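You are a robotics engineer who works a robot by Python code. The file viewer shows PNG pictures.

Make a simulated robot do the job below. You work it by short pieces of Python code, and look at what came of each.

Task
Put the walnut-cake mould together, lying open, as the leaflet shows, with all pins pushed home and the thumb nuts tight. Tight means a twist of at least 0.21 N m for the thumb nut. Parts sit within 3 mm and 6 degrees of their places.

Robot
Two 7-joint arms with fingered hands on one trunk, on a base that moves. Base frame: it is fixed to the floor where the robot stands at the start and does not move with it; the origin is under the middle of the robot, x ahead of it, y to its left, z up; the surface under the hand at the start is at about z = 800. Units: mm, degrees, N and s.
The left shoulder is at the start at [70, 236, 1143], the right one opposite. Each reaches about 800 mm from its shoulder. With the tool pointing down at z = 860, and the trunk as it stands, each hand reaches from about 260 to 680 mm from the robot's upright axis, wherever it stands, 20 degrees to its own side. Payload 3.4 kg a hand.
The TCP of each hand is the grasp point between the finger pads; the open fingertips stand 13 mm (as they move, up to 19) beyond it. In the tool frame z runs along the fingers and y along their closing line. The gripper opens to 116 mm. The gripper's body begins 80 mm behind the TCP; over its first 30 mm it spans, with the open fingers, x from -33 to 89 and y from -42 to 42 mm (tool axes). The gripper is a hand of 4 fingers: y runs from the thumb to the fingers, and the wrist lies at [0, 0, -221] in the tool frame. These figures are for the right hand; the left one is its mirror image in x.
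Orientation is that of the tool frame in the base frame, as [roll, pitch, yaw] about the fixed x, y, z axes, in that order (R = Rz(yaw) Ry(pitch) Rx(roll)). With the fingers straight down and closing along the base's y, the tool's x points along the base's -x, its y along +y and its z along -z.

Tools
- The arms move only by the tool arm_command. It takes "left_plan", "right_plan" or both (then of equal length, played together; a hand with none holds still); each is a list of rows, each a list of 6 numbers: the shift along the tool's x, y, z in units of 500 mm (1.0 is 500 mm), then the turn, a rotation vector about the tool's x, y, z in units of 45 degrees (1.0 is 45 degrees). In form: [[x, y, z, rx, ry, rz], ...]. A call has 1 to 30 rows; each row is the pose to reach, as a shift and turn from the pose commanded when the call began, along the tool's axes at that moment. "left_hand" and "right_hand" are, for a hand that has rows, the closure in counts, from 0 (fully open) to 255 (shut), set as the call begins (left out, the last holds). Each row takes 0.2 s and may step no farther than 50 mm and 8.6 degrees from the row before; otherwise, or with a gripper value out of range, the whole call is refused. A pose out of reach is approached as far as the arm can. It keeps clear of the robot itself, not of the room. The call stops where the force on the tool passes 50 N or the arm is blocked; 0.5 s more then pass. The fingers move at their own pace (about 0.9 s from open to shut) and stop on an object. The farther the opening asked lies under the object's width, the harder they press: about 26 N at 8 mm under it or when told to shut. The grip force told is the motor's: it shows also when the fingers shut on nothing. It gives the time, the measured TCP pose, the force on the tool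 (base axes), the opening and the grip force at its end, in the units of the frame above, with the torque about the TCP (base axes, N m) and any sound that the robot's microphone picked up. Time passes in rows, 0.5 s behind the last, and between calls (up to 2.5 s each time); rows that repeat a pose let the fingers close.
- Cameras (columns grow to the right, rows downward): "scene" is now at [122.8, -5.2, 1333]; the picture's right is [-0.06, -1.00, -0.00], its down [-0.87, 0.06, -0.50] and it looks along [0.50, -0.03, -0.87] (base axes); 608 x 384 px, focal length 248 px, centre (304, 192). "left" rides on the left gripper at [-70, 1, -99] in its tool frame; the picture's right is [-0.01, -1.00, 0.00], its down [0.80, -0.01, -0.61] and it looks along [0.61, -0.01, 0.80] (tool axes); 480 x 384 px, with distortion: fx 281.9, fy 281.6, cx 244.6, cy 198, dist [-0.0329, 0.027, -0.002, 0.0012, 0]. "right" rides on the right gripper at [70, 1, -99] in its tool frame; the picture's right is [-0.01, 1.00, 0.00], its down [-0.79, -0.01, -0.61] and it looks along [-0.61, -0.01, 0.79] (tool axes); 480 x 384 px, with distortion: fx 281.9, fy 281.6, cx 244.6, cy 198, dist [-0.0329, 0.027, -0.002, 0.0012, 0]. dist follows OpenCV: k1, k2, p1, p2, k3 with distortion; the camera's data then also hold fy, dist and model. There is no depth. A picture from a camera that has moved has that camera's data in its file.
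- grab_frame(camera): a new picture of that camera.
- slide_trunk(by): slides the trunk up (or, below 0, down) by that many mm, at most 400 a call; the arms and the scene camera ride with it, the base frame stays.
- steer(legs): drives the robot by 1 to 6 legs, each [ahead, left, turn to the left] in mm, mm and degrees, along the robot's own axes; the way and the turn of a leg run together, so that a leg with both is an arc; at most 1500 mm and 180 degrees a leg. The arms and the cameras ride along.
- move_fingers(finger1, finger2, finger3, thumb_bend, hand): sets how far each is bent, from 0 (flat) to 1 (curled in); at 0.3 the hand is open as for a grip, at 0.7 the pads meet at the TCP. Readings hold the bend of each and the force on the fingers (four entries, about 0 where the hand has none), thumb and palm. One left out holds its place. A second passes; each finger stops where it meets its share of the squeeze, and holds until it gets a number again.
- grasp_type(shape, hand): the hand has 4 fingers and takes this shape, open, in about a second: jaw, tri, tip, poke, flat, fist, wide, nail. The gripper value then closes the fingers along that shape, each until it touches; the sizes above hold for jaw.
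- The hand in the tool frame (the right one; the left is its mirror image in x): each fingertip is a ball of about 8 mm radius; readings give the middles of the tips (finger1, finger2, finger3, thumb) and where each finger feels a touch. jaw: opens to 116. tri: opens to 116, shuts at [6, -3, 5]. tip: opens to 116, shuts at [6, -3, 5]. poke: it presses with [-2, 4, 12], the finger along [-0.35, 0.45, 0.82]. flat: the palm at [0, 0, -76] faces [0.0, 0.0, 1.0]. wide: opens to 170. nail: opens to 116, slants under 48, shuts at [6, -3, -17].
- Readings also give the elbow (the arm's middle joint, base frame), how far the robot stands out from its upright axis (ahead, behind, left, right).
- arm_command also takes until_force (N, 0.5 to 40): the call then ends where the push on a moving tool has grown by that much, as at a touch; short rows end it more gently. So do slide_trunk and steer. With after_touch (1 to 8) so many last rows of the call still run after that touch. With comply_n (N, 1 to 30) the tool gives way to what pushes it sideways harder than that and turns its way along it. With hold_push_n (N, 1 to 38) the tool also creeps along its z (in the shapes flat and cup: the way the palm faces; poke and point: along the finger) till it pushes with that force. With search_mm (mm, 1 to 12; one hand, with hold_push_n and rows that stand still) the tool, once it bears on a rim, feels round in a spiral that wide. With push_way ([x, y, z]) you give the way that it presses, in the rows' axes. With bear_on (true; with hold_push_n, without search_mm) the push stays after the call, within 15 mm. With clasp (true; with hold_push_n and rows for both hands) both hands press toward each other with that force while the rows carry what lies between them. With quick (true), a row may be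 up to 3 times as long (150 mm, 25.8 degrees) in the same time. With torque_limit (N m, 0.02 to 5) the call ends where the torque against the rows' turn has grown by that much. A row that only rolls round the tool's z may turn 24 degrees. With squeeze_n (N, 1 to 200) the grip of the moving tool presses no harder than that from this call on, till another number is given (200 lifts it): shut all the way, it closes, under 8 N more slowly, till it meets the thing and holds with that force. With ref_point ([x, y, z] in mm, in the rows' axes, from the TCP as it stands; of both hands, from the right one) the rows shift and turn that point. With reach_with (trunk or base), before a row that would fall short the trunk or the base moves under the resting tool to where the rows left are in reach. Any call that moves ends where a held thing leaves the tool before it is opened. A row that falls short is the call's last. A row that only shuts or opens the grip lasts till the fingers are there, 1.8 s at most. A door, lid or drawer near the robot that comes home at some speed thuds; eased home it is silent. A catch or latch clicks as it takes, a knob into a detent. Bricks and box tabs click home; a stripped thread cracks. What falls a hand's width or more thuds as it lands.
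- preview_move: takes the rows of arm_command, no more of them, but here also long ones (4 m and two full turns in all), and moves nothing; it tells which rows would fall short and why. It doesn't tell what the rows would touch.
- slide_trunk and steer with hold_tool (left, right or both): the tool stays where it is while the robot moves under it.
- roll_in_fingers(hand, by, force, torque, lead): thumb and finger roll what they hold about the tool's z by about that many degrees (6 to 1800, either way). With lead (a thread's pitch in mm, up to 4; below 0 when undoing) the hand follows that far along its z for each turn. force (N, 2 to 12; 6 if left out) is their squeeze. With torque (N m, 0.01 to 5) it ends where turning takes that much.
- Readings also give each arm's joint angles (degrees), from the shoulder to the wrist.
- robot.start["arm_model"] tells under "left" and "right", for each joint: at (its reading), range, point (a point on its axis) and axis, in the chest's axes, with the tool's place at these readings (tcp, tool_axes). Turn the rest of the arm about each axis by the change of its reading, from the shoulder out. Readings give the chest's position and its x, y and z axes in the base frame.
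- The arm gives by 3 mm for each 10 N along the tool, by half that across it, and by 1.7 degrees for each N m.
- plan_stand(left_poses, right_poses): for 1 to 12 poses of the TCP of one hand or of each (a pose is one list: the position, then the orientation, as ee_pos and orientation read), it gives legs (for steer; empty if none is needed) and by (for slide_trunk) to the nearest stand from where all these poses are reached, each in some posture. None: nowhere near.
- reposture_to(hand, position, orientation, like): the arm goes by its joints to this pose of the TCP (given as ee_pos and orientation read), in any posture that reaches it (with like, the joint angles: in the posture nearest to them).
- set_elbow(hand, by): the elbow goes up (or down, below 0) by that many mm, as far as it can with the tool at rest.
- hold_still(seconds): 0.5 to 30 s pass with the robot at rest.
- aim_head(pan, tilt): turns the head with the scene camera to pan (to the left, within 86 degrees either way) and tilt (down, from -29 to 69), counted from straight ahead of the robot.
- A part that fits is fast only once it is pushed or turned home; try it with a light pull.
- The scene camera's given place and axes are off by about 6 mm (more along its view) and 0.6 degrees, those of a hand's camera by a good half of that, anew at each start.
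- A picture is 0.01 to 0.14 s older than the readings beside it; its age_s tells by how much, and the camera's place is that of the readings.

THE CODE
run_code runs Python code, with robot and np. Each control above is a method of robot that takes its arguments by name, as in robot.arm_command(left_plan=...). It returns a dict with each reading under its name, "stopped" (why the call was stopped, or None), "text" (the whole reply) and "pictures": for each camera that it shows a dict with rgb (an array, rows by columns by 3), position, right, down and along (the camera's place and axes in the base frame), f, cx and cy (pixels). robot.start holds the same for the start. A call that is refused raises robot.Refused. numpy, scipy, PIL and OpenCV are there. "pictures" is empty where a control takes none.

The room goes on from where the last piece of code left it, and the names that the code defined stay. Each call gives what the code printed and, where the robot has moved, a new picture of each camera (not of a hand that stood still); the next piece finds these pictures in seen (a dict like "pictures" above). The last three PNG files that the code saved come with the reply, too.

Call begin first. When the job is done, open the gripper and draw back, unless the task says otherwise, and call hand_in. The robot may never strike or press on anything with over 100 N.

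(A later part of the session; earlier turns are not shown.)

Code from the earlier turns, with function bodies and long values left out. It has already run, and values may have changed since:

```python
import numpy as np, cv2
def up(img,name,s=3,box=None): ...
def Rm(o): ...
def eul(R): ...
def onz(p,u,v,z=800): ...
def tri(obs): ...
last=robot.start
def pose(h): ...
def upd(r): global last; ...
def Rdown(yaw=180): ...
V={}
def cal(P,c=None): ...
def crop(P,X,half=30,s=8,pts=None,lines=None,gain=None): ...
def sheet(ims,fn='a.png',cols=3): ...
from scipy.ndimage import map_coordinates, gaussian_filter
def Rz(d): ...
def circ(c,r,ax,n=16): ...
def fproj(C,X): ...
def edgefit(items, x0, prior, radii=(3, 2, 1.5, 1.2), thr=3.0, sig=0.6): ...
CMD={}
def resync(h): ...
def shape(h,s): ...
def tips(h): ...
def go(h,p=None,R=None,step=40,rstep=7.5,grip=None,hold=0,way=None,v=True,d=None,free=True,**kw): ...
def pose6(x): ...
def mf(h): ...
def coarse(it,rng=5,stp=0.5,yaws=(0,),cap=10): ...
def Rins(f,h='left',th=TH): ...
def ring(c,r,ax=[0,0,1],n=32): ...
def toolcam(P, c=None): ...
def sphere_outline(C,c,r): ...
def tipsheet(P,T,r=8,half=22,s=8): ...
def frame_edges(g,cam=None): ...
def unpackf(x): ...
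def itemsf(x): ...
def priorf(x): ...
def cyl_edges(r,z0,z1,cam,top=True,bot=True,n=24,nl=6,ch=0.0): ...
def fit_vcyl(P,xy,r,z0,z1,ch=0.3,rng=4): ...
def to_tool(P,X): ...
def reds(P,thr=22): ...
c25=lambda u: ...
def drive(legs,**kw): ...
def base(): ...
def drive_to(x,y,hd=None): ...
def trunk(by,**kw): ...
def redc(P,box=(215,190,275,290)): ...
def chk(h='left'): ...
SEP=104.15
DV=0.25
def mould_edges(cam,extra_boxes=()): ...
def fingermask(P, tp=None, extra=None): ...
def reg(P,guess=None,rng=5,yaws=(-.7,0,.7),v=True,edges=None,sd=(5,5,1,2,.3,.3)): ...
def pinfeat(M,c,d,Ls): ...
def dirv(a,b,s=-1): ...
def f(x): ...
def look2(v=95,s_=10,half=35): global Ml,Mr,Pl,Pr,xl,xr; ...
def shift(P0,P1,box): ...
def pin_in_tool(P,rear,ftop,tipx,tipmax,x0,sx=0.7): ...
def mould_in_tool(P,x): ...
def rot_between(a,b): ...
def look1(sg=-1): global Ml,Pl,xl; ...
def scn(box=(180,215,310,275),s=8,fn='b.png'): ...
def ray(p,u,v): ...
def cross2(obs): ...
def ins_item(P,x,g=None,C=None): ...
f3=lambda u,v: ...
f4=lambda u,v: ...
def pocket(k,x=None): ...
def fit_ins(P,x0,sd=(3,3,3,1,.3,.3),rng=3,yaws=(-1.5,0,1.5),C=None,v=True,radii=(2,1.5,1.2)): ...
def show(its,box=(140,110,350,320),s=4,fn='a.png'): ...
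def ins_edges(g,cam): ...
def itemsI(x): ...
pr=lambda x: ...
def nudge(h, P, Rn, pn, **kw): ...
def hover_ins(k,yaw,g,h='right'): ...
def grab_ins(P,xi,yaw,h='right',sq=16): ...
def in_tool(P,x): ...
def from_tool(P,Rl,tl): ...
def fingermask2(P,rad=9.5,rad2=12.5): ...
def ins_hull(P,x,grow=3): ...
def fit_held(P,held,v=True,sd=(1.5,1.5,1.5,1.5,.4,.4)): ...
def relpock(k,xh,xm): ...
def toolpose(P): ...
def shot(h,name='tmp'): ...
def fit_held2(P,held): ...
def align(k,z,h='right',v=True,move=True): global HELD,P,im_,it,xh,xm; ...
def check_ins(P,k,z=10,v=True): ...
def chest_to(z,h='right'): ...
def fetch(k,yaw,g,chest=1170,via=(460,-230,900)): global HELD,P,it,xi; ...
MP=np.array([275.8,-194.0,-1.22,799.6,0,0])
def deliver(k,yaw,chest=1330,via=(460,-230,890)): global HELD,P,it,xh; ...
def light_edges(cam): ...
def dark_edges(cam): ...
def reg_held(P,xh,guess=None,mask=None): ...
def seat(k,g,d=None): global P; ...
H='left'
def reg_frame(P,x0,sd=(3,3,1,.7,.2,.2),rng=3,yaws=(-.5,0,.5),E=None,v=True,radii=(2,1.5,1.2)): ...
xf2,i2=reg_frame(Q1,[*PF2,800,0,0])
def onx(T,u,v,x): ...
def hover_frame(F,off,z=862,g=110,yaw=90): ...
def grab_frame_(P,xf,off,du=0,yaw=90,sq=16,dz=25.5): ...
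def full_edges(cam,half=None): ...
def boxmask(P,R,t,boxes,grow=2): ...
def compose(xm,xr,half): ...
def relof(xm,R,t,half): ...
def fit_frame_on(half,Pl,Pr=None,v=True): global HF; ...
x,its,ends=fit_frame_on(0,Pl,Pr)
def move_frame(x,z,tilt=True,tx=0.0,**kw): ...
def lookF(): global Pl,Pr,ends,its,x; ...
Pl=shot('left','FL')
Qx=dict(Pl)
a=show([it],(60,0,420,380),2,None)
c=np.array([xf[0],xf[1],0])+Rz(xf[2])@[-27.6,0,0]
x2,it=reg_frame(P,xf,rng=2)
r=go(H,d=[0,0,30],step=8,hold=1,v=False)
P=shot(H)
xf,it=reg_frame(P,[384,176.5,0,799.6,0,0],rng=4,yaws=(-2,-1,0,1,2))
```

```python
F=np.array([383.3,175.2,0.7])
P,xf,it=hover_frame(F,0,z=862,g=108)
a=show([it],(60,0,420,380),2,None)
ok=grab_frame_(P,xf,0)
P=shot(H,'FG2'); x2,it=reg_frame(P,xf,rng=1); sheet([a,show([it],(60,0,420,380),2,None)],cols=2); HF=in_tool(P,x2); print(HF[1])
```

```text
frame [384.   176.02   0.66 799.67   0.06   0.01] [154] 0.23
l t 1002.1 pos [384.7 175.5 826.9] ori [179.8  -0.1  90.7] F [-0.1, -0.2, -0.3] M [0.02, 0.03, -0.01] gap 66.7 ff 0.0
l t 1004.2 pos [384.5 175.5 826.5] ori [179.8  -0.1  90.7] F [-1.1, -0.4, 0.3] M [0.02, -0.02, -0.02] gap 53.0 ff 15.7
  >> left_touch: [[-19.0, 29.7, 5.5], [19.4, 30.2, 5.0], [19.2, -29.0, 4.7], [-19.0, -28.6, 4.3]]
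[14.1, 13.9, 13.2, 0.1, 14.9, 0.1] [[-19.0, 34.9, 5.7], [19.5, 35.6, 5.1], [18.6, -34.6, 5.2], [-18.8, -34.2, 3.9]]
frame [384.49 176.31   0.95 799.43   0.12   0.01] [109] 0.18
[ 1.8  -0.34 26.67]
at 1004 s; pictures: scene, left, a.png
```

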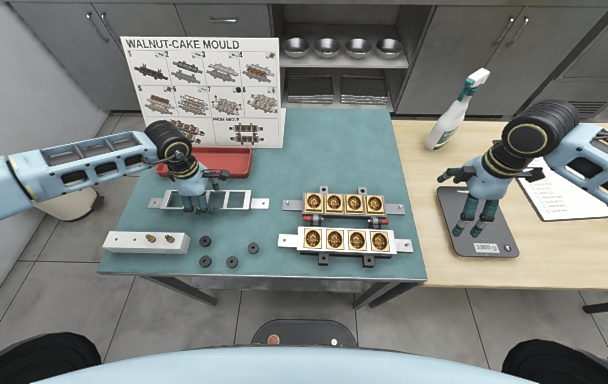

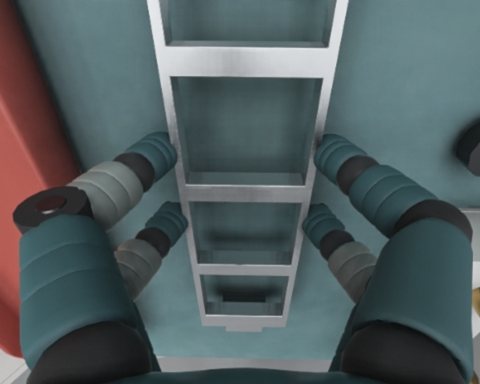

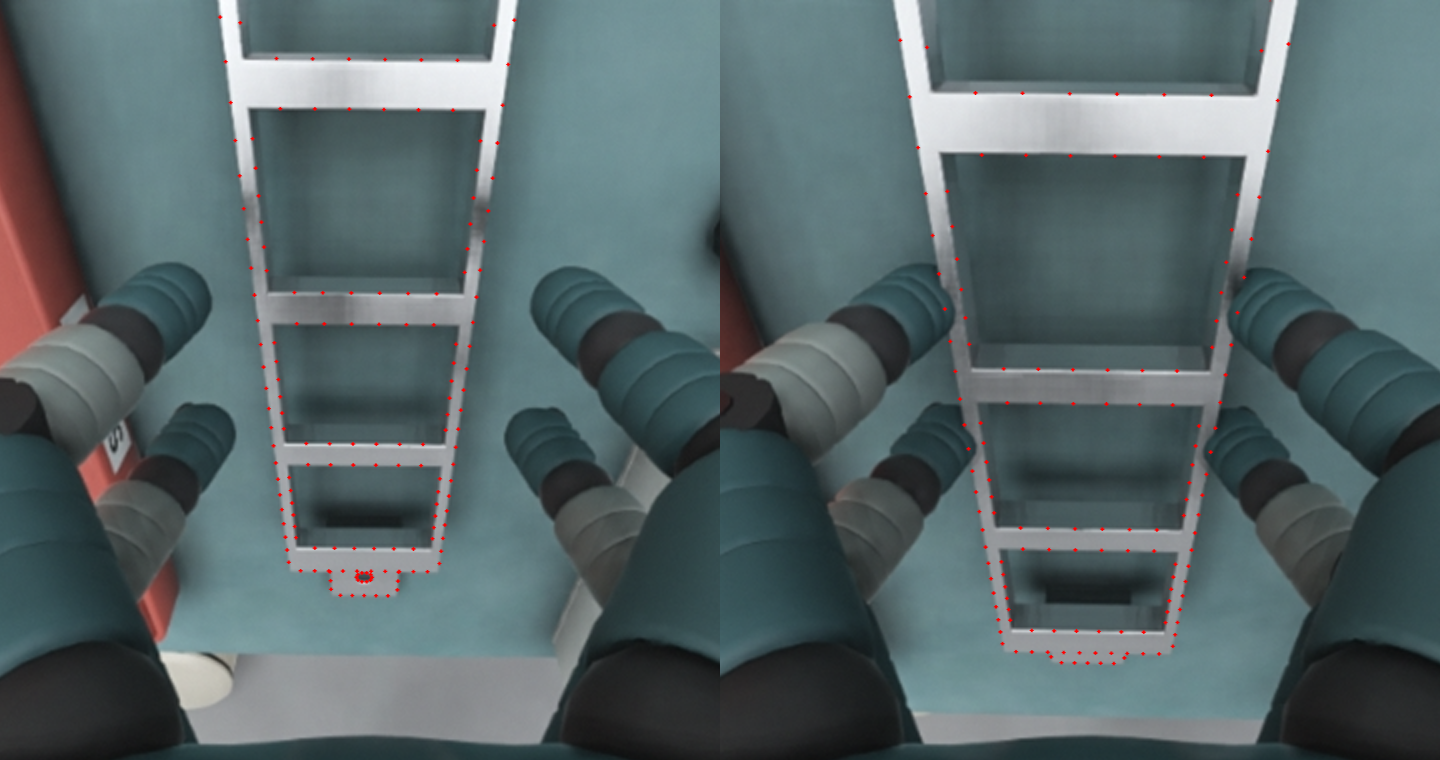

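```python
r=go(H,d=[0,0,0],grip=112,hold=3,free=False,v=False)
r=go(H,d=[0,0,-1.5],hold=1,free=False,v=False)
r=go(H,d=[0,0,0],grip=255,hold=6,free=False)
P=shot(H,'FG2'); x2,it=reg_frame(P,x2,rng=1); HF=in_tool(P,x2); print(HF[1])
HALF=1
r=go(H,d=[0,0,65],step=10,v=False)
Rt=Rdown(90+MP[2]); cl=pose6(MP)[0]@[SEP,DV,0]+pose6(MP)[1]; c=cl*[1,1,0]-Rt@HF[1]*[1,1,0]
r=go(H,[c[0],c[1],890],Rt,step=25,v=False)
r=go(H,[c[0],c[1],856],step=10,hold=2,until_force=3)
print(last['left_joint angles'],last['left_elbow'])
r=go('right',[376,-420,885],Rdown(269),step=25,hold=2,v=False)
lookF()
```

```text
l t 1008.1 pos [384.5 175.6 823.6] ori [179.5  -0.3  90.6] F [-0.2, 0.8, 0.3] M [0.06, -0.04, 0.0] gap 52.7 ff 15.8
  >> left_touch: [[-19.1, 30.1, 5.1], [19.2, 29.7, 4.6], [18.5, -28.9, 4.3], [-18.8, -29.0, 4.4]]
frame [385.76 176.83   0.81 799.78   0.11   0.01] [108] 0.21
[ 1.14 -0.21 25.2 ]
l t 1015.6 pos [ 379.2 -197.8  854. ] ori [-180.    -0.2   89. ] F [0.3, 0.5, -2.1] M [0.01, 0.01, -0.04] gap 52.7 ff 15.8
  >> left_touch: [[-19.0, 29.5, 5.6], [19.2, 30.1, 5.0], [19.2, -28.6, 4.7], [-19.0, -28.7, 4.0]]
[72.3, -8.9, -94.5, 59.7, -104.6, 79.9, -111.1] [249.0, 76.0, 1139.1]
rel [ 0.56 -1.59  0.38 28.84 -0.2   0.45] left only [ 0.53 -1.45  0.37 28.52  0.05  0.64] [126, 172, 77, 120] 0.22
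   +v end [-0.44 -1.59 28.3 ]  -v end [ 1.56 -1.59 29.37]
at 1017 s; pictures: scene, right, left, a.png
```

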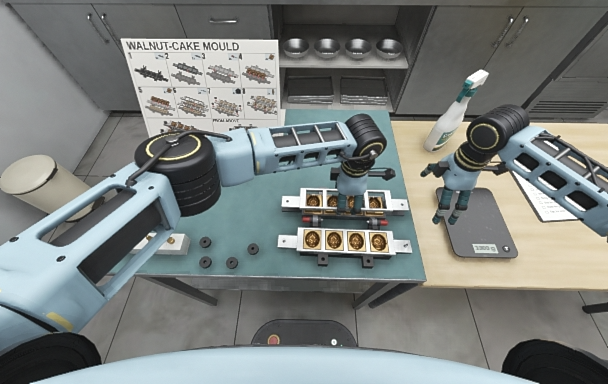

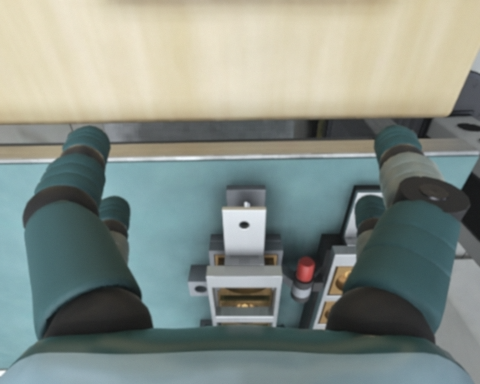

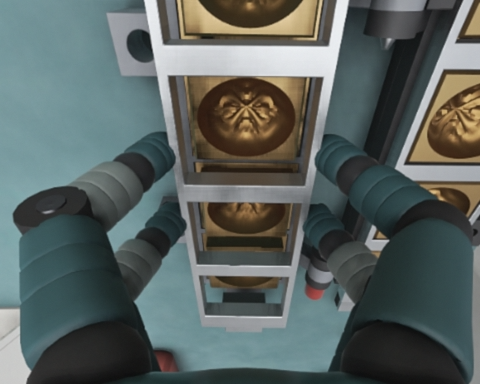

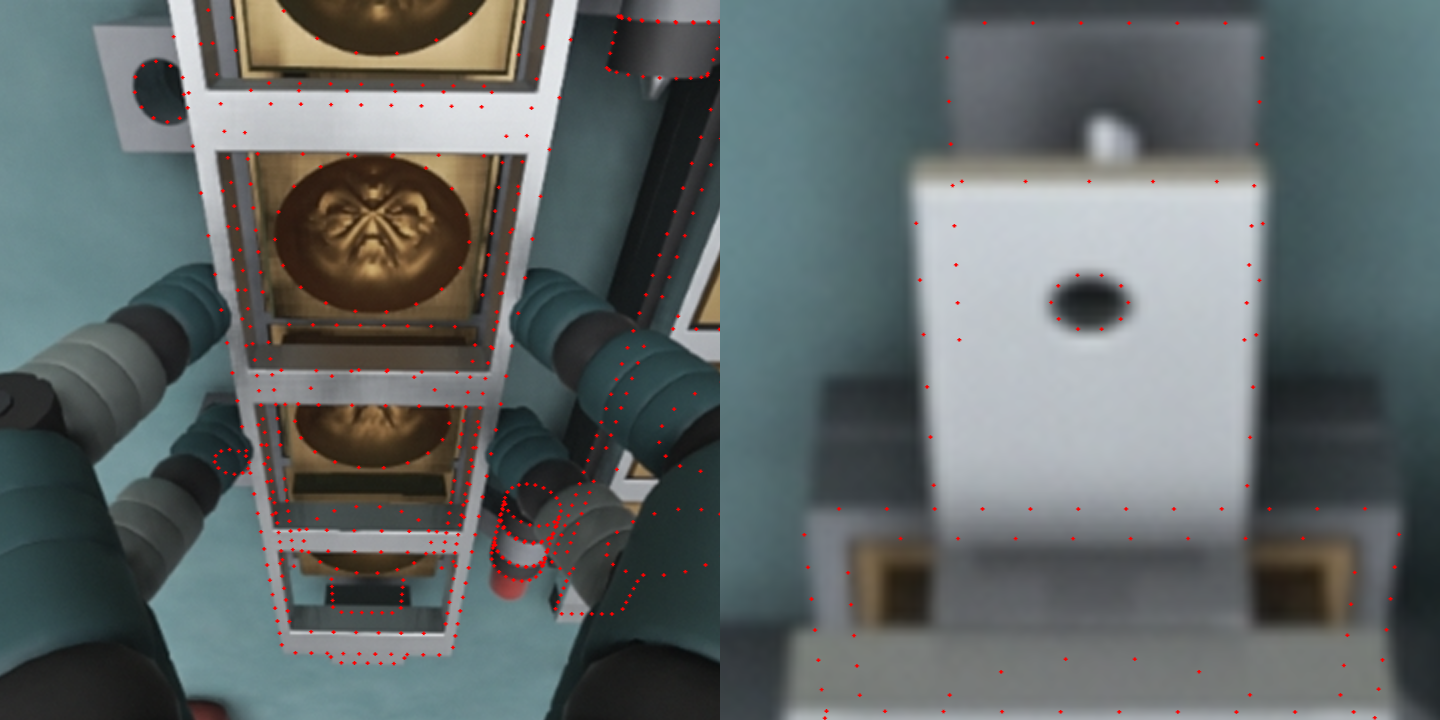

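```python
for i in range(6):
    xx=x.copy(); xx[1]-=0.2
    if i: xx[:3]*=0.7
    move_frame(xx,23.5,tilt=(i==0),until_force=2.5); lookF()
    if np.linalg.norm(ends[:,:2]-[0,0.2],axis=1).max()<0.65: break
if np.linalg.norm(ends[:,:2]-[0,0.2],axis=1).max()<0.65:
    r=go(H,d=[0,0,-6.5],step=0.7,until_force=2.5,free=False); lookF()
```

```text
rel [-0.13  0.02 -0.18 24.07 -0.09  0.03] left only [-0.19  0.15 -0.18 23.79  0.08  0.21] [128, 142, 85, 124] 0.22
   +v end [ 0.33  0.02 23.84]  -v end [-0.6   0.02 24.31]
l t 1020.6 pos [ 380.4 -196.1  844.8] ori [179.6  -0.2  88.4] F [0.2, 0.4, -2.0] M [0.03, -0.01, -0.01] gap 52.7 ff 16.4
  >> left_touch: [[-18.7, 29.4, 5.3], [19.0, 29.8, 4.7], [19.1, -29.5, 5.5], [-19.0, -28.9, 4.3]]
rel [ 0.49  0.8  -0.2  18.17 -0.1   0.01] left only [ 0.4   0.92 -0.22 17.89  0.07  0.21] [125, 122, 91, 115] 0.18
   +v end [ 1.01  0.8  17.89]  -v end [-0.03  0.8  18.44]
at 1021 s; pictures: scene, left, a.png
```

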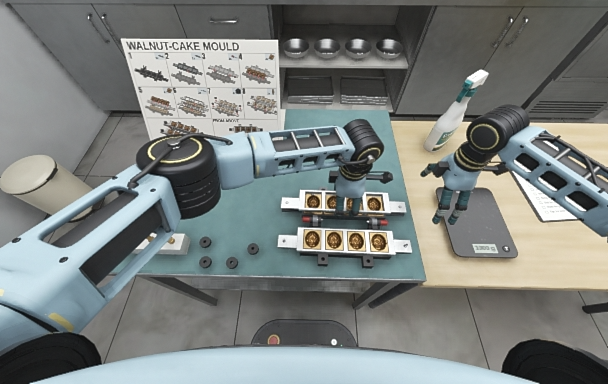

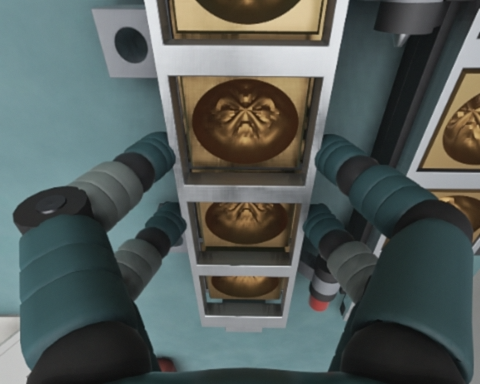

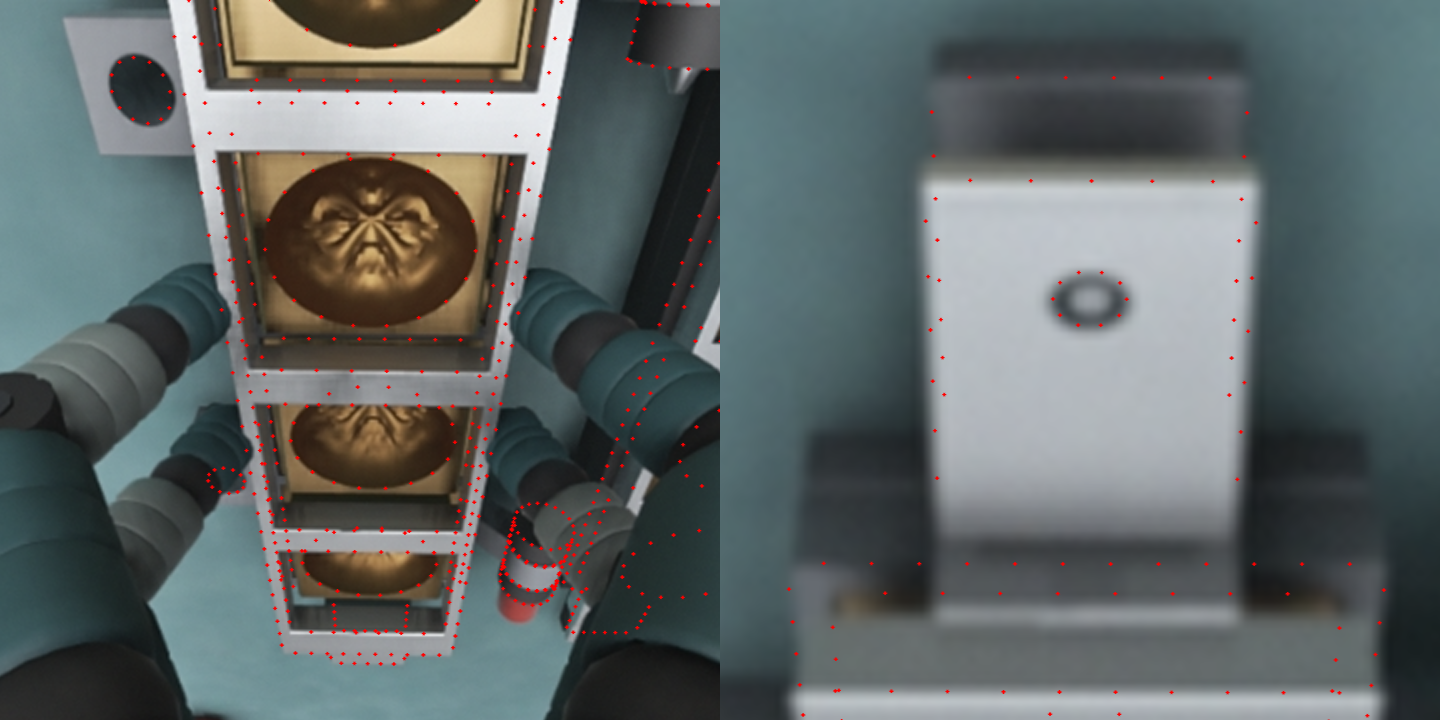

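```python
p0=CMD[H][0].copy(); R0=CMD[H][1].copy()
r=go(H,way=[(p0+[-0.3,-0.3,-1],Rz(0.08)@R0),(p0+[-0.3,-0.3,-12],None)],step=0.8,until_force=4,free=False); lookF()
```

```text
l t 1024.2 pos [ 379.3 -195.6  832.8] ori [179.6  -0.2  88.4] F [0.5, 0.2, -0.5] M [0.03, -0.02, 0.0] gap 52.7 ff 16.2
  >> left_touch: [[-18.4, 30.4, 5.1], [18.8, 30.1, 4.6], [18.4, -28.8, 4.9], [-18.9, -28.9, 3.7]]
rel [-0.39  0.36 -0.12  7.07  0.02  0.11] left only [-0.46  0.86 -0.12  6.48  0.21  0.19] [125, 145, 97, 107] 0.23
   +v end [-0.07  0.35  7.13]  -v end [-0.71  0.36  7.  ]
at 1024 s; pictures: scene, left, a.png
```

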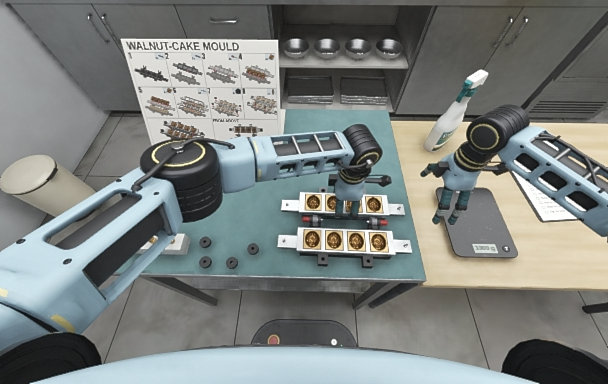

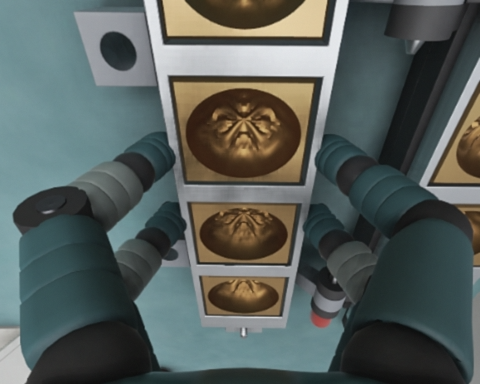

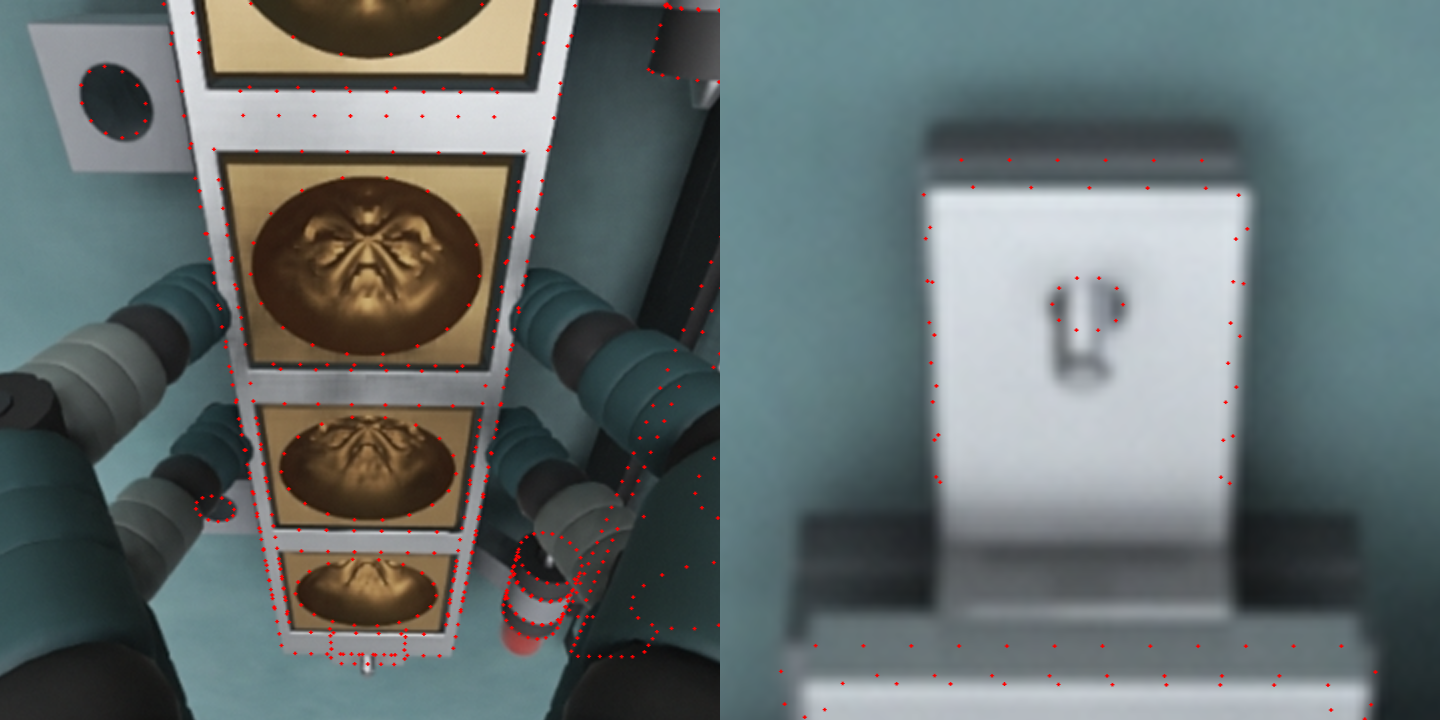

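```python
r=go(H,d=[0,0,0],grip=108,hold=4,free=False,v=False)
r=go(H,d=[0,0,40],step=8,hold=1,v=False)
Pl=shot('left','FL'); xf,_=reg_frame(dict(Pl),[cl[0],cl[1],MP[2],MP[3]+6.5,0,0],rng=3); HF=in_tool(Pl,xf)
Pr=shot('right','FR'); x,its,ends=fit_frame_on(1,Pl,Pr); OTHERF=[0,1]
r=go(H,d=[0,0,40],step=20,v=False,grip=0)
r=go('right',[340,-460,960],Rdown(250),step=25,v=False)
r=go(H,[300,-20,900],Rdown(90),step=40,v=False)
r=go(H,[250,50,850],Rdown(90),step=30,hold=2)
P=shot(H,'U1'); up(P['rgb'],'a.png',2)
r=go(H,[252,20,835],Rm([180,-35,90]),step=20,hold=2)
P=shot(H,'U2'); up(P['rgb'],'b.png',2)
```

```text
frame [ 378.91 -194.84   -1.38  806.78   -0.02    0.01] [153] 0.18
rel [-0.4   0.5  -0.18  6.7   0.14  0.12] left only [-0.45  0.74 -0.16  6.24  0.34  0.31] [153, 136, 97, 109] 0.2
   +v end [0.09 0.5  7.08]  -v end [-0.88  0.51  6.32]
l t 1032.6 pos [250.4  50.1 852.5] ori [179.9   0.2  90.1] F [0.5, 0.6, 0.0] M [-0.02, 0.02, 0.04] gap 115.7 ff 0.1
l t 1034.5 pos [251.8  20.5 834.7] ori [179.9 -35.1  89.9] F [0.1, 0.2, -0.3] M [0.0, 0.0, -0.02] gap 115.7 ff 0.0
at 1034 s; pictures: scene, right, left, a.png, b.png
```

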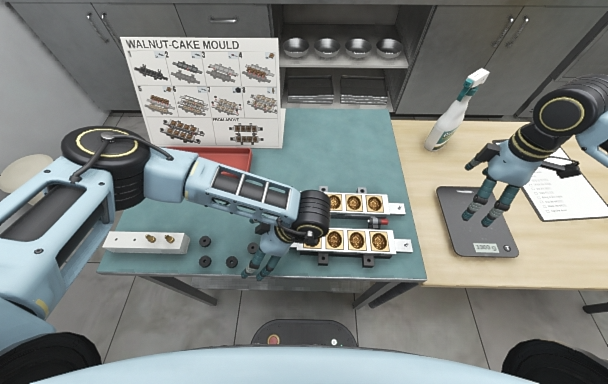

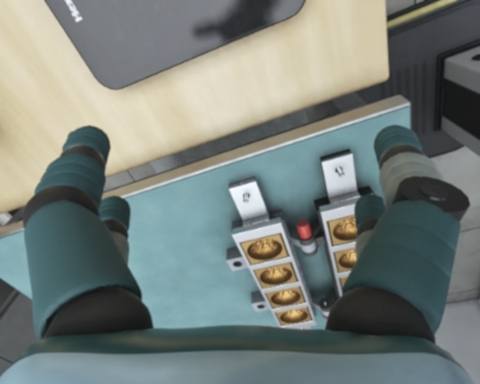

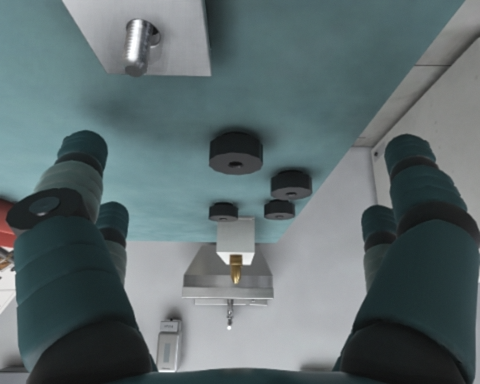

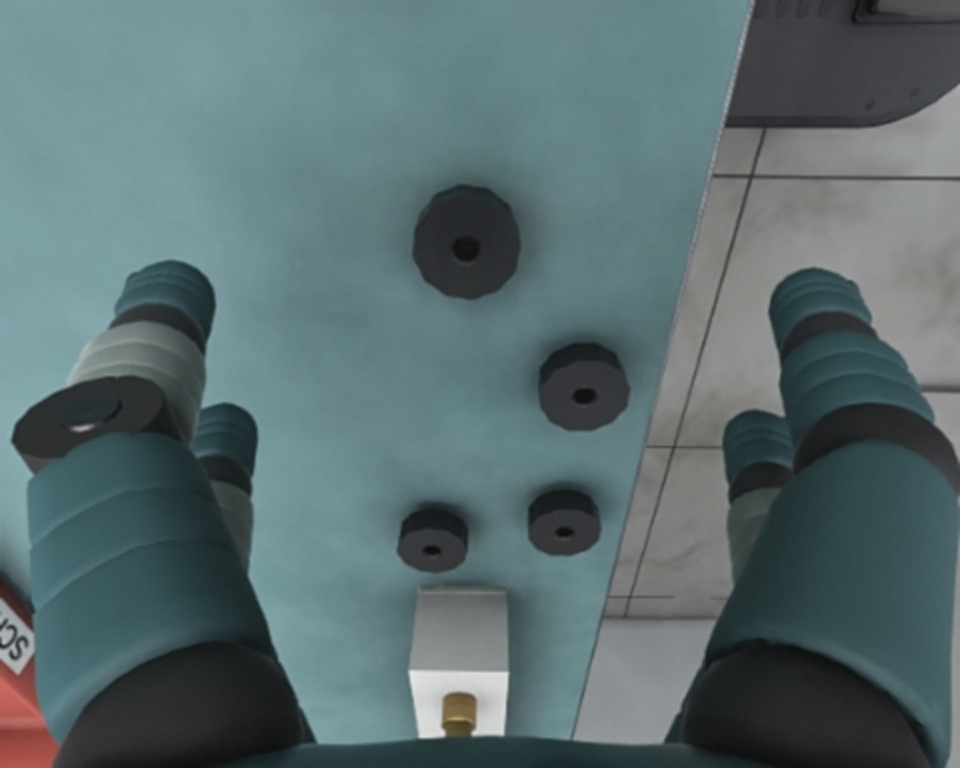

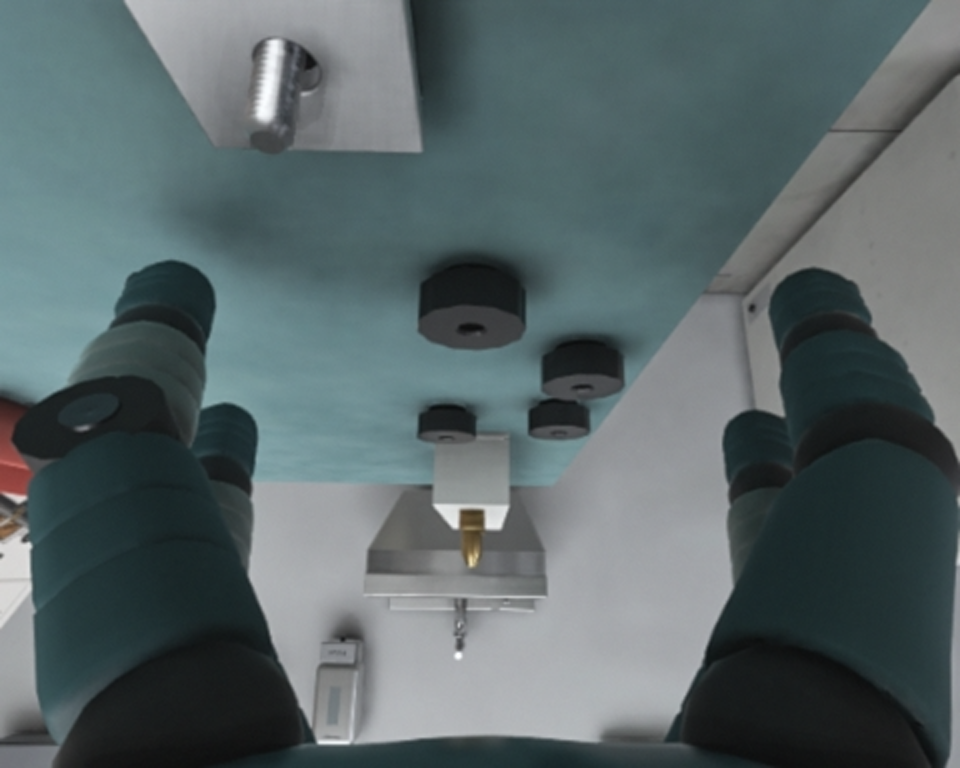

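```python
U1=V['U1'];U2=V['U2']; C1=cal(U1);C2=cal(U2)
sheet([crop(U1,[233,121],36,10,gain=0.5),crop(U2,[236,153],36,10,gain=0.5),crop(U2,[141,46],36,10,gain=0.9),crop(U2,[257,205],36,10,gain=0.5)],cols=2)
print(C2['position'])
```

```text
[251.45 -96.77 871.68]
at 1034 s; pictures: a.png
```

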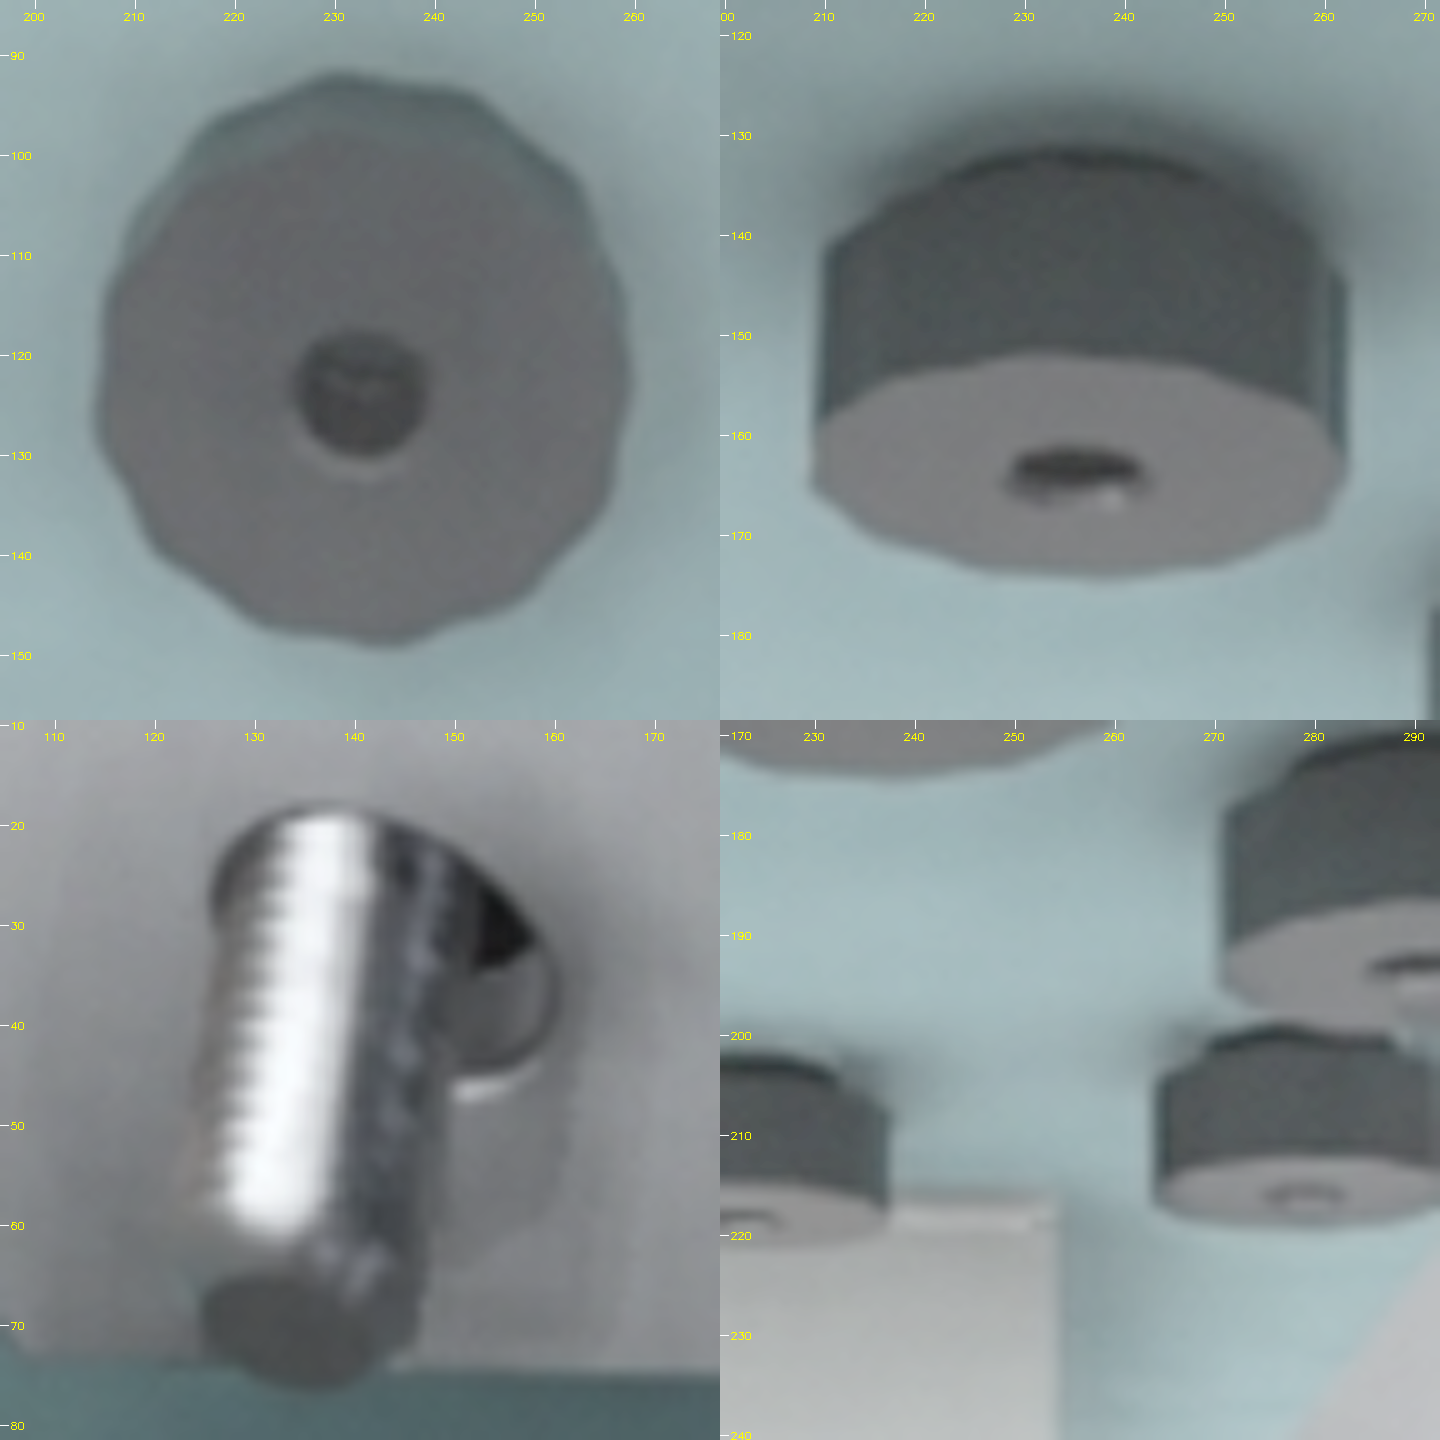

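```python
X,res=tri([(C1,232.7,124.2),(C2,235.3,163.6)]); print('nut top centre',X,res)
for C_,pts in ((C1,[(206,126),(259.7,122),(235,149),(230,97.6)]),(C2,[(208.6,164.5),(262.5,162),(238,174.2),(232,151.8)])):
    print([round(np.linalg.norm((onz(C_,u,v,X[2])-X)[:2]),2) for u,v in pts])
print('hole r',[round(np.linalg.norm((onz(C1,u,v,X[2])-X)[:2]),2) for u,v in [(226,124),(239.4,124),(232.7,117.4),(232.7,132.3)]])
for r_,z in ((13.3,X[2]),(13.3,X[2]-9),(13.3,X[2]-10),(13.3,X[2]-11),(9,799.6),(10,799.6)): print(r_,round(z,1),fproj(C2,[[X[0],X[1]-r_,z]]))
print('hub halfwidth',(288.5-269.3)/2*np.linalg.norm(np.array([221,146,801])-C2['position'])/282)
Rm_,tm=pose6(MP); s=Rm_@[0,151.7,0]+tm
hc=onz(C2,143,31.7,809.5); print('hole centre',hc,s)
for z in (20,21,22,23): print(z,onz(C2,133.5,70.7,799.6+z), 'tip r',np.linalg.norm(onz(C2,124.6,69,799.6+z)-onz(C2,142,72,799.6+z))/2)
pr_=U2['rgb'].astype(float).mean(2); prof=np.array([map_coordinates(pr_,[[v],[131.5-(v-25)*0.16]],order=1)[0] for v in np.arange(22,58,0.25)]); prof-=np.convolve(prof,np.ones(13)/13,'same'); prof=prof[8:-8]
f=np.abs(np.fft.rfft(prof*np.hanning(len(prof)),4096)); k=f[100:].argmax()+100; per=4096/k*0.25; a_=fproj(C2,[[hc[0]+0.5,hc[1]-2.5,814],[hc[0]+0.5,hc[1]-2.5,815]]); print('period px',per,'px/mm',a_[1]-a_[0])
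```

```text
nut top centre [256.65  36.56 811.93] [[0.7, 0.0], [-0.7, 0.0]]
[np.float64(14.38), np.float64(13.64), np.float64(14.34), np.float64(13.79)]
[np.float64(13.62), np.float64(14.42), np.float64(14.52), np.float64(13.46)]
hole r [np.float64(3.86), np.float64(3.1), np.float64(3.68), np.float64(4.53)]
13.3 811.9 [[233.72 151.95]]
13.3 802.9 [[234.13 134.94]]
13.3 801.9 [[234.18 133.09]]
13.3 800.9 [[234.22 131.26]]
9 799.6 [[234.54 133.4 ]]
10 799.6 [[234.48 132.36]]
hub halfwidth 8.669728841120078
hole centre [278.14 -40.29 809.5 ] [279.04 -43.03 799.6 ]
20 [280.23 -37.78 819.6 ] tip r 2.1135205484690687
21 [279.68 -38.91 820.6 ] tip r 2.07293941695759
22 [279.12 -40.04 821.6 ] tip r 2.032358285446083
23 [278.57 -41.18 822.6 ] tip r 1.9917771539345792
period px 3.324675324675325 px/mm [-0.52  3.21]
at 1034 s; pictures: none, as the robot has not moved
```

```python
r=go(H,[300,40,930],Rdown(150),step=30,v=False)
shape(H,'tip')
r=go(H,d=[0,0,0],grip=200,hold=5,v=False); print(tips(H).tolist(),r['left_bend'],r['left_finger_gap'])
P=shot(H,'T_tip'); up(P['rgb'],'a.png',2)
j0=last['left_joint angles']; p0=pose(H)
try:
    r=upd(robot.roll_in_fingers(hand='left',by=40,force=4)); print(r['text'])
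except Exception as e: print(e)
print(j0,p0[0],eul(p0[1])); resync(H)
```

```text
[[-19.1, 20.0, 5.1], [18.9, 19.6, 3.8], [19.1, -20.3, 4.2], [-19.0, -20.6, 5.3]] [0.62, 0.62, 0.62, 0.62] 24.3
t: 1043.9
left_ee_pos: [301.6, 41.1, 930.0]
left_orientation: [179.9, -0.2, 150.0]
left_wrist_force: [0.5, 0.5, 0.2]
left_mean force: [-0.04, -0.02, 0.14]
left_moment: [-0.01, 0.01, 0.0]
left_finger_gap: 0.0
left_finger_force: 4.1
left_shape: tip
left_bend: [0.7, 0.71, 0.71, 0.7]
left_finger forces: [0.0, 0.1, 0.0, 0.0, 0.0, 0.0]
left_fingertips: [[-19.7, 6.9, 4.8], [19.5, 6.1, 3.6], [18.9, -6.4, 4.3], [-18.7, -5.2, 4.9]]
left_joint angles: [82.7, 47.7, -94.8, 123.3, -99.9, 84.2, -44.1]
left_elbow: [196.6, 327.8, 1189.4]
right_ee_pos: [338.7, -457.9, 961.2]
right_orientation: [-180.0, -0.1, -109.9]
right_wrist_force: [0.1, -0.3, 0.3]
right_mean force: [0.1, -0.07, 0.05]
right_moment: [0.01, -0.02, 0.04]
right_finger_gap: 115.7
right_finger_force: 0.2
right_shape: jaw
right_bend: [0.3, 0.3, 0.3, 0.3]
right_finger forces: [0.0, 0.0, 0.0, 0.0, 0.1, 0.1]
right_fingertips: [[17.9, 65.9, 3.7], [-19.1, 66.5, 4.5], [-19.0, -65.8, 3.9], [19.3, -66.0, 4.9]]
right_joint angles: [38.1, 78.4, -39.5, 114.4, 81.2, -92.9, -128.2]
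right_elbow: [63.6, -596.4, 1173.7]
trunk travel left (down, up): [-724.0, 216.0]
robot x, y, heading: [-71.5, -92.6, 0.5]
stands out: [489.0, 263.0, 481.0, 570.0]
chest position: [-71.1, -96.2, 1215.2]
chest axes: [[0.9999, 0.0101, -0.0023], [-0.0101, 0.9999, 0.0007], [0.0023, -0.0007, 1.0]]
head pan, tilt: [0.0, 58.0]
stops so far: 1
fingers rolled: 0.0
strokes: 0
stopped: the jaws are shut, and hold nothing
[82.7, 47.7, -94.8, 123.3, -99.9, 84.2, -44.1] [301.6  41.1 930. ] [179.9  -0.2 150. ]
at 1044 s; pictures: scene, left, a.png
```

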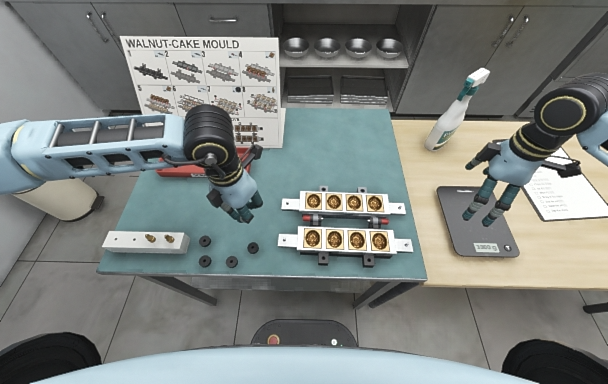

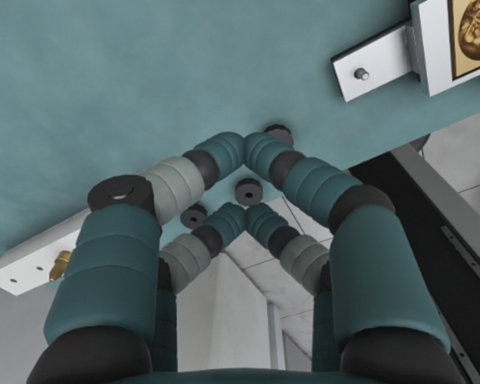

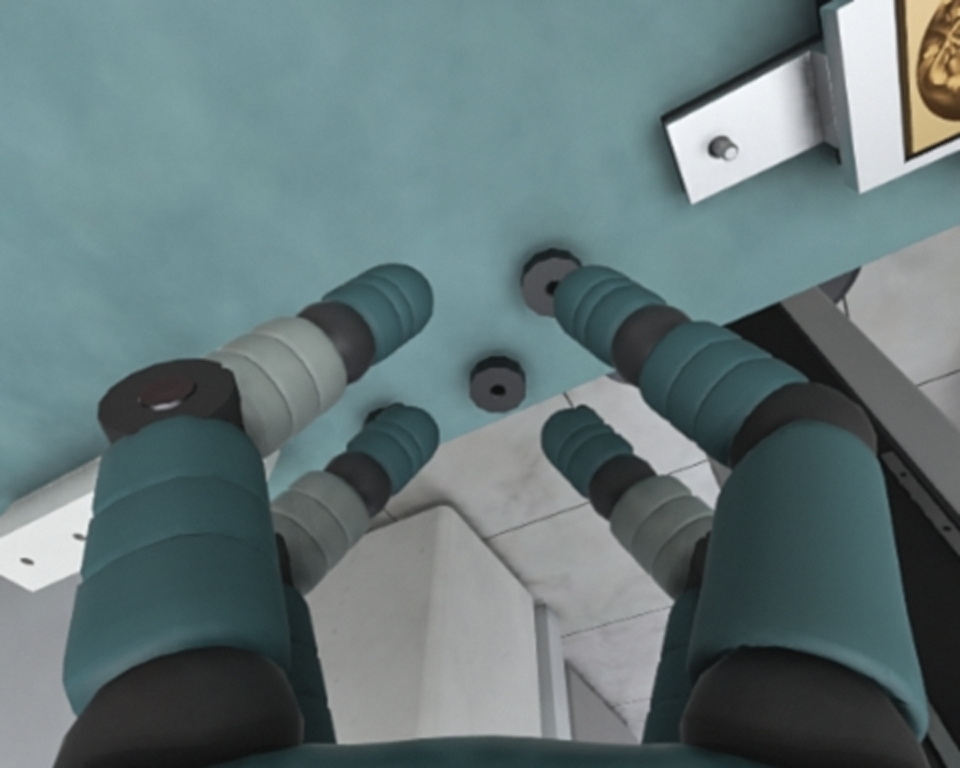

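```python
P=shot(H,'T_shut'); T=toolcam(P)
for nm,(u,v) in dict(tip=(260,151),dist=(274,160),joint=(287,169),mid=(310,186),kn=(336,203),tipL=(227,149),jointL=(202,166),midL=(177,180),knL=(120,192)).items(): print(nm,onx(T,u,v,-19))
GN=dict(r=13.95,h=12.3,rh=3.7)
def nut_edges(cam,side=True):
    E=[circ([0,0,GN['h']],GN['r'],'z',36),circ([0,0,GN['h']],3.35,'z',10)]
    return np.vstack(E),[],[]
def fit_nut(P,xyz,sdz=0.5,rng=4,mask=None,v=True):
    Q=dict(P); Q['mask']=fingermask2(P,8,11) if mask is None else mask; C=cal(P); x0=np.array(xyz,float); E=nut_edges(None)[0]
    it=lambda x:[(Q,C,E,np.eye(3),np.array(x),[],[])]
    if rng: s,d,_=coarse(it(x0)[0],rng,cap=14); x0+=d
    x,info=edgefit(it,x0,lambda x:(x-x0)/[3,3,sdz],radii=(2,1.5),thr=1.5)
    if v: print('nut',x,info['n'],round(info['mad'],2))
    return x,it(x)[0]
NUT=[np.array(a) for a in ([256.8,35.8],[221.2,81.3],[221.2,145.9],[270.5,158.2])]
shape(H,'jaw')
r=go(H,[*NUT[0],870],Rdown(90),step=30,grip=205,squeeze_n=16,v=False)
r=go(H,[*NUT[0],835],step=12,hold=2,v=False)
P=shot(H); xn,it=fit_nut(P,[*NUT[0],799.6]); show([it],(160,80,330,250),5);
```

```text
tip [-19.    -6.14   3.28]
dist [-19.   -11.22  -3.77]
joint [-19.   -15.47 -10.17]
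mid [-19.   -21.98 -20.77]
kn [-19.   -28.47 -29.78]
tipL [-19.     7.22   4.64]
jointL [-19.    15.73  -8.78]
midL [-19.    23.16 -18.13]
knL [-19.    40.27 -25.41]
nut [255.74  35.   799.46] [43] 0.29
at 1049 s; pictures: scene, left, a.png
```

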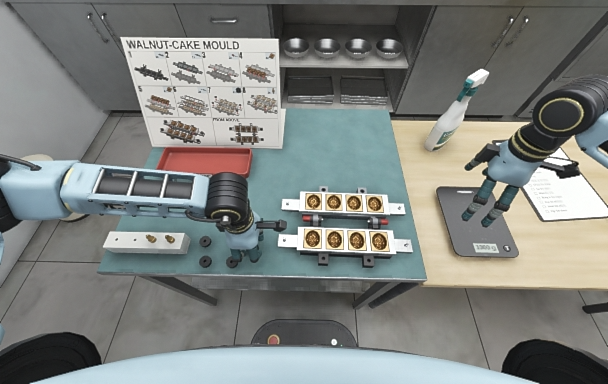

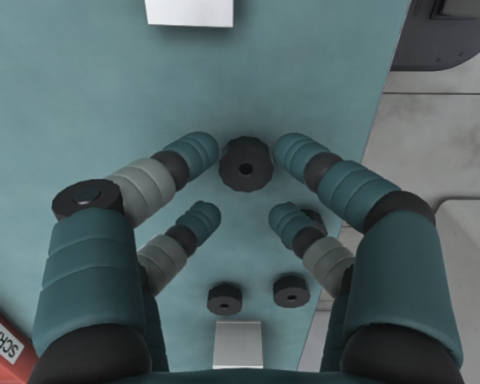

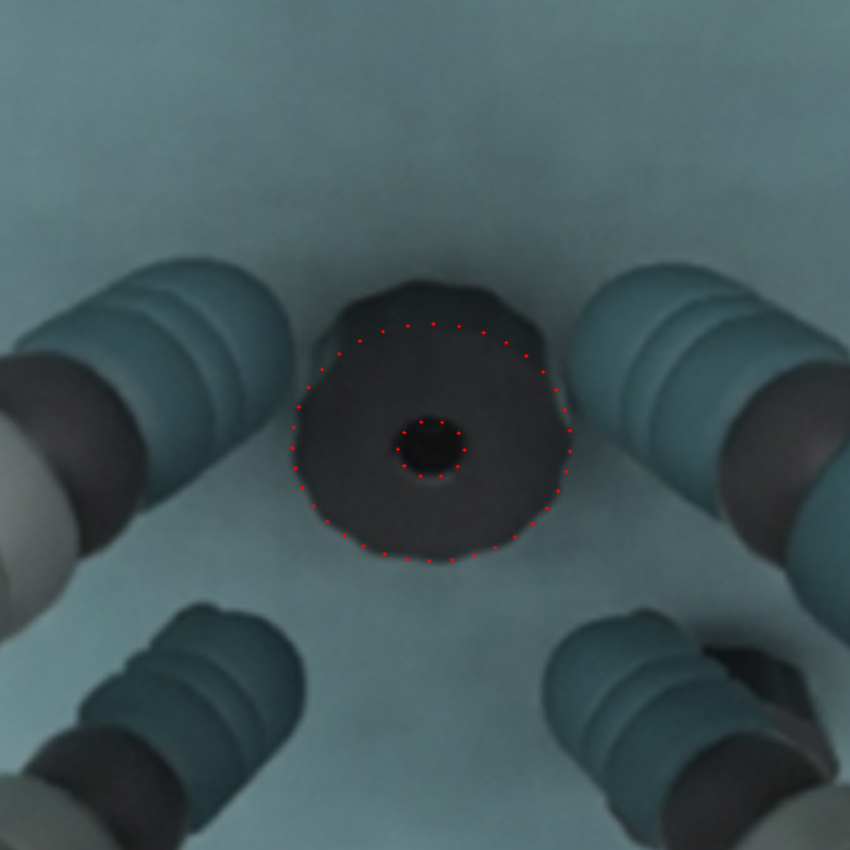

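```python
def grab_nut(P,xn,yaw=90,sq=12):
    nudge(H,P,Rdown(yaw),[xn[0],xn[1],819],step=6,v=False)
    r=go(H,d=[0,0,-8],step=0.8,until_force=2,free=False); z0=pose(H)[0][2]
    P2=shot(H); x2,it=fit_nut(P2,[xn[0],xn[1],P2['tcp'][2]-14.5],rng=2,sdz=1); print('in tool',Rm(P2['ori']).T@(x2-P2['tcp']))
    r=go(H,d=[0,0,0.4],grip=255,squeeze_n=sq,hold=8,free=False); print(r[H+'_finger forces'],tips(H).tolist(),mf(H))
    return r
r=grab_nut(P,xn)
P=shot(H); x2,it=fit_nut(P,[xn[0],xn[1],799.6],rng=2,mask=fingermask2(P,6,9)); print('in tool',Rm(P['ori']).T@(x2-P['tcp'])); show([it],(160,110,330,280),5);
```

```text
l t 1052.2 pos [256.8  37.  813.4] ori [-180.    -0.2   90. ] F [0.5, -0.8, 2.0] M [-0.03, -0.05, -0.01] gap 21.8 ff 0.0
  >> left_touch: [-, [18.1, 21.5, 14.2], -, -]
  >> stopped in row 9 (left hand): force reached
nut [255.54  34.7  799.82] [45] 0.21
in tool [-0.52  0.2  14.49]
l t 1054.6 pos [256.5  36.7 813.5] ori [-179.9   -0.2   90. ] F [0.1, 0.2, 0.6] M [0.0, -0.02, -0.02] gap 0.3 ff 9.3
  >> left_touch: [-, [13.0, 1.9, 2.5], [13.1, 0.7, 2.9], -]
[0.0, 6.0, 7.0, 0.1, 0.0, 0.1] [[-18.4, 3.5, 4.2], [19.1, 5.7, 2.8], [19.4, -1.2, 3.3], [-20.2, -2.8, 2.4]] [ 0.41 -0.16  1.44]
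nut [255.8   36.58 799.72] [23] 0.25
in tool [ 1.68  0.7  14.68]
at 1055 s; pictures: scene, left, a.png
```

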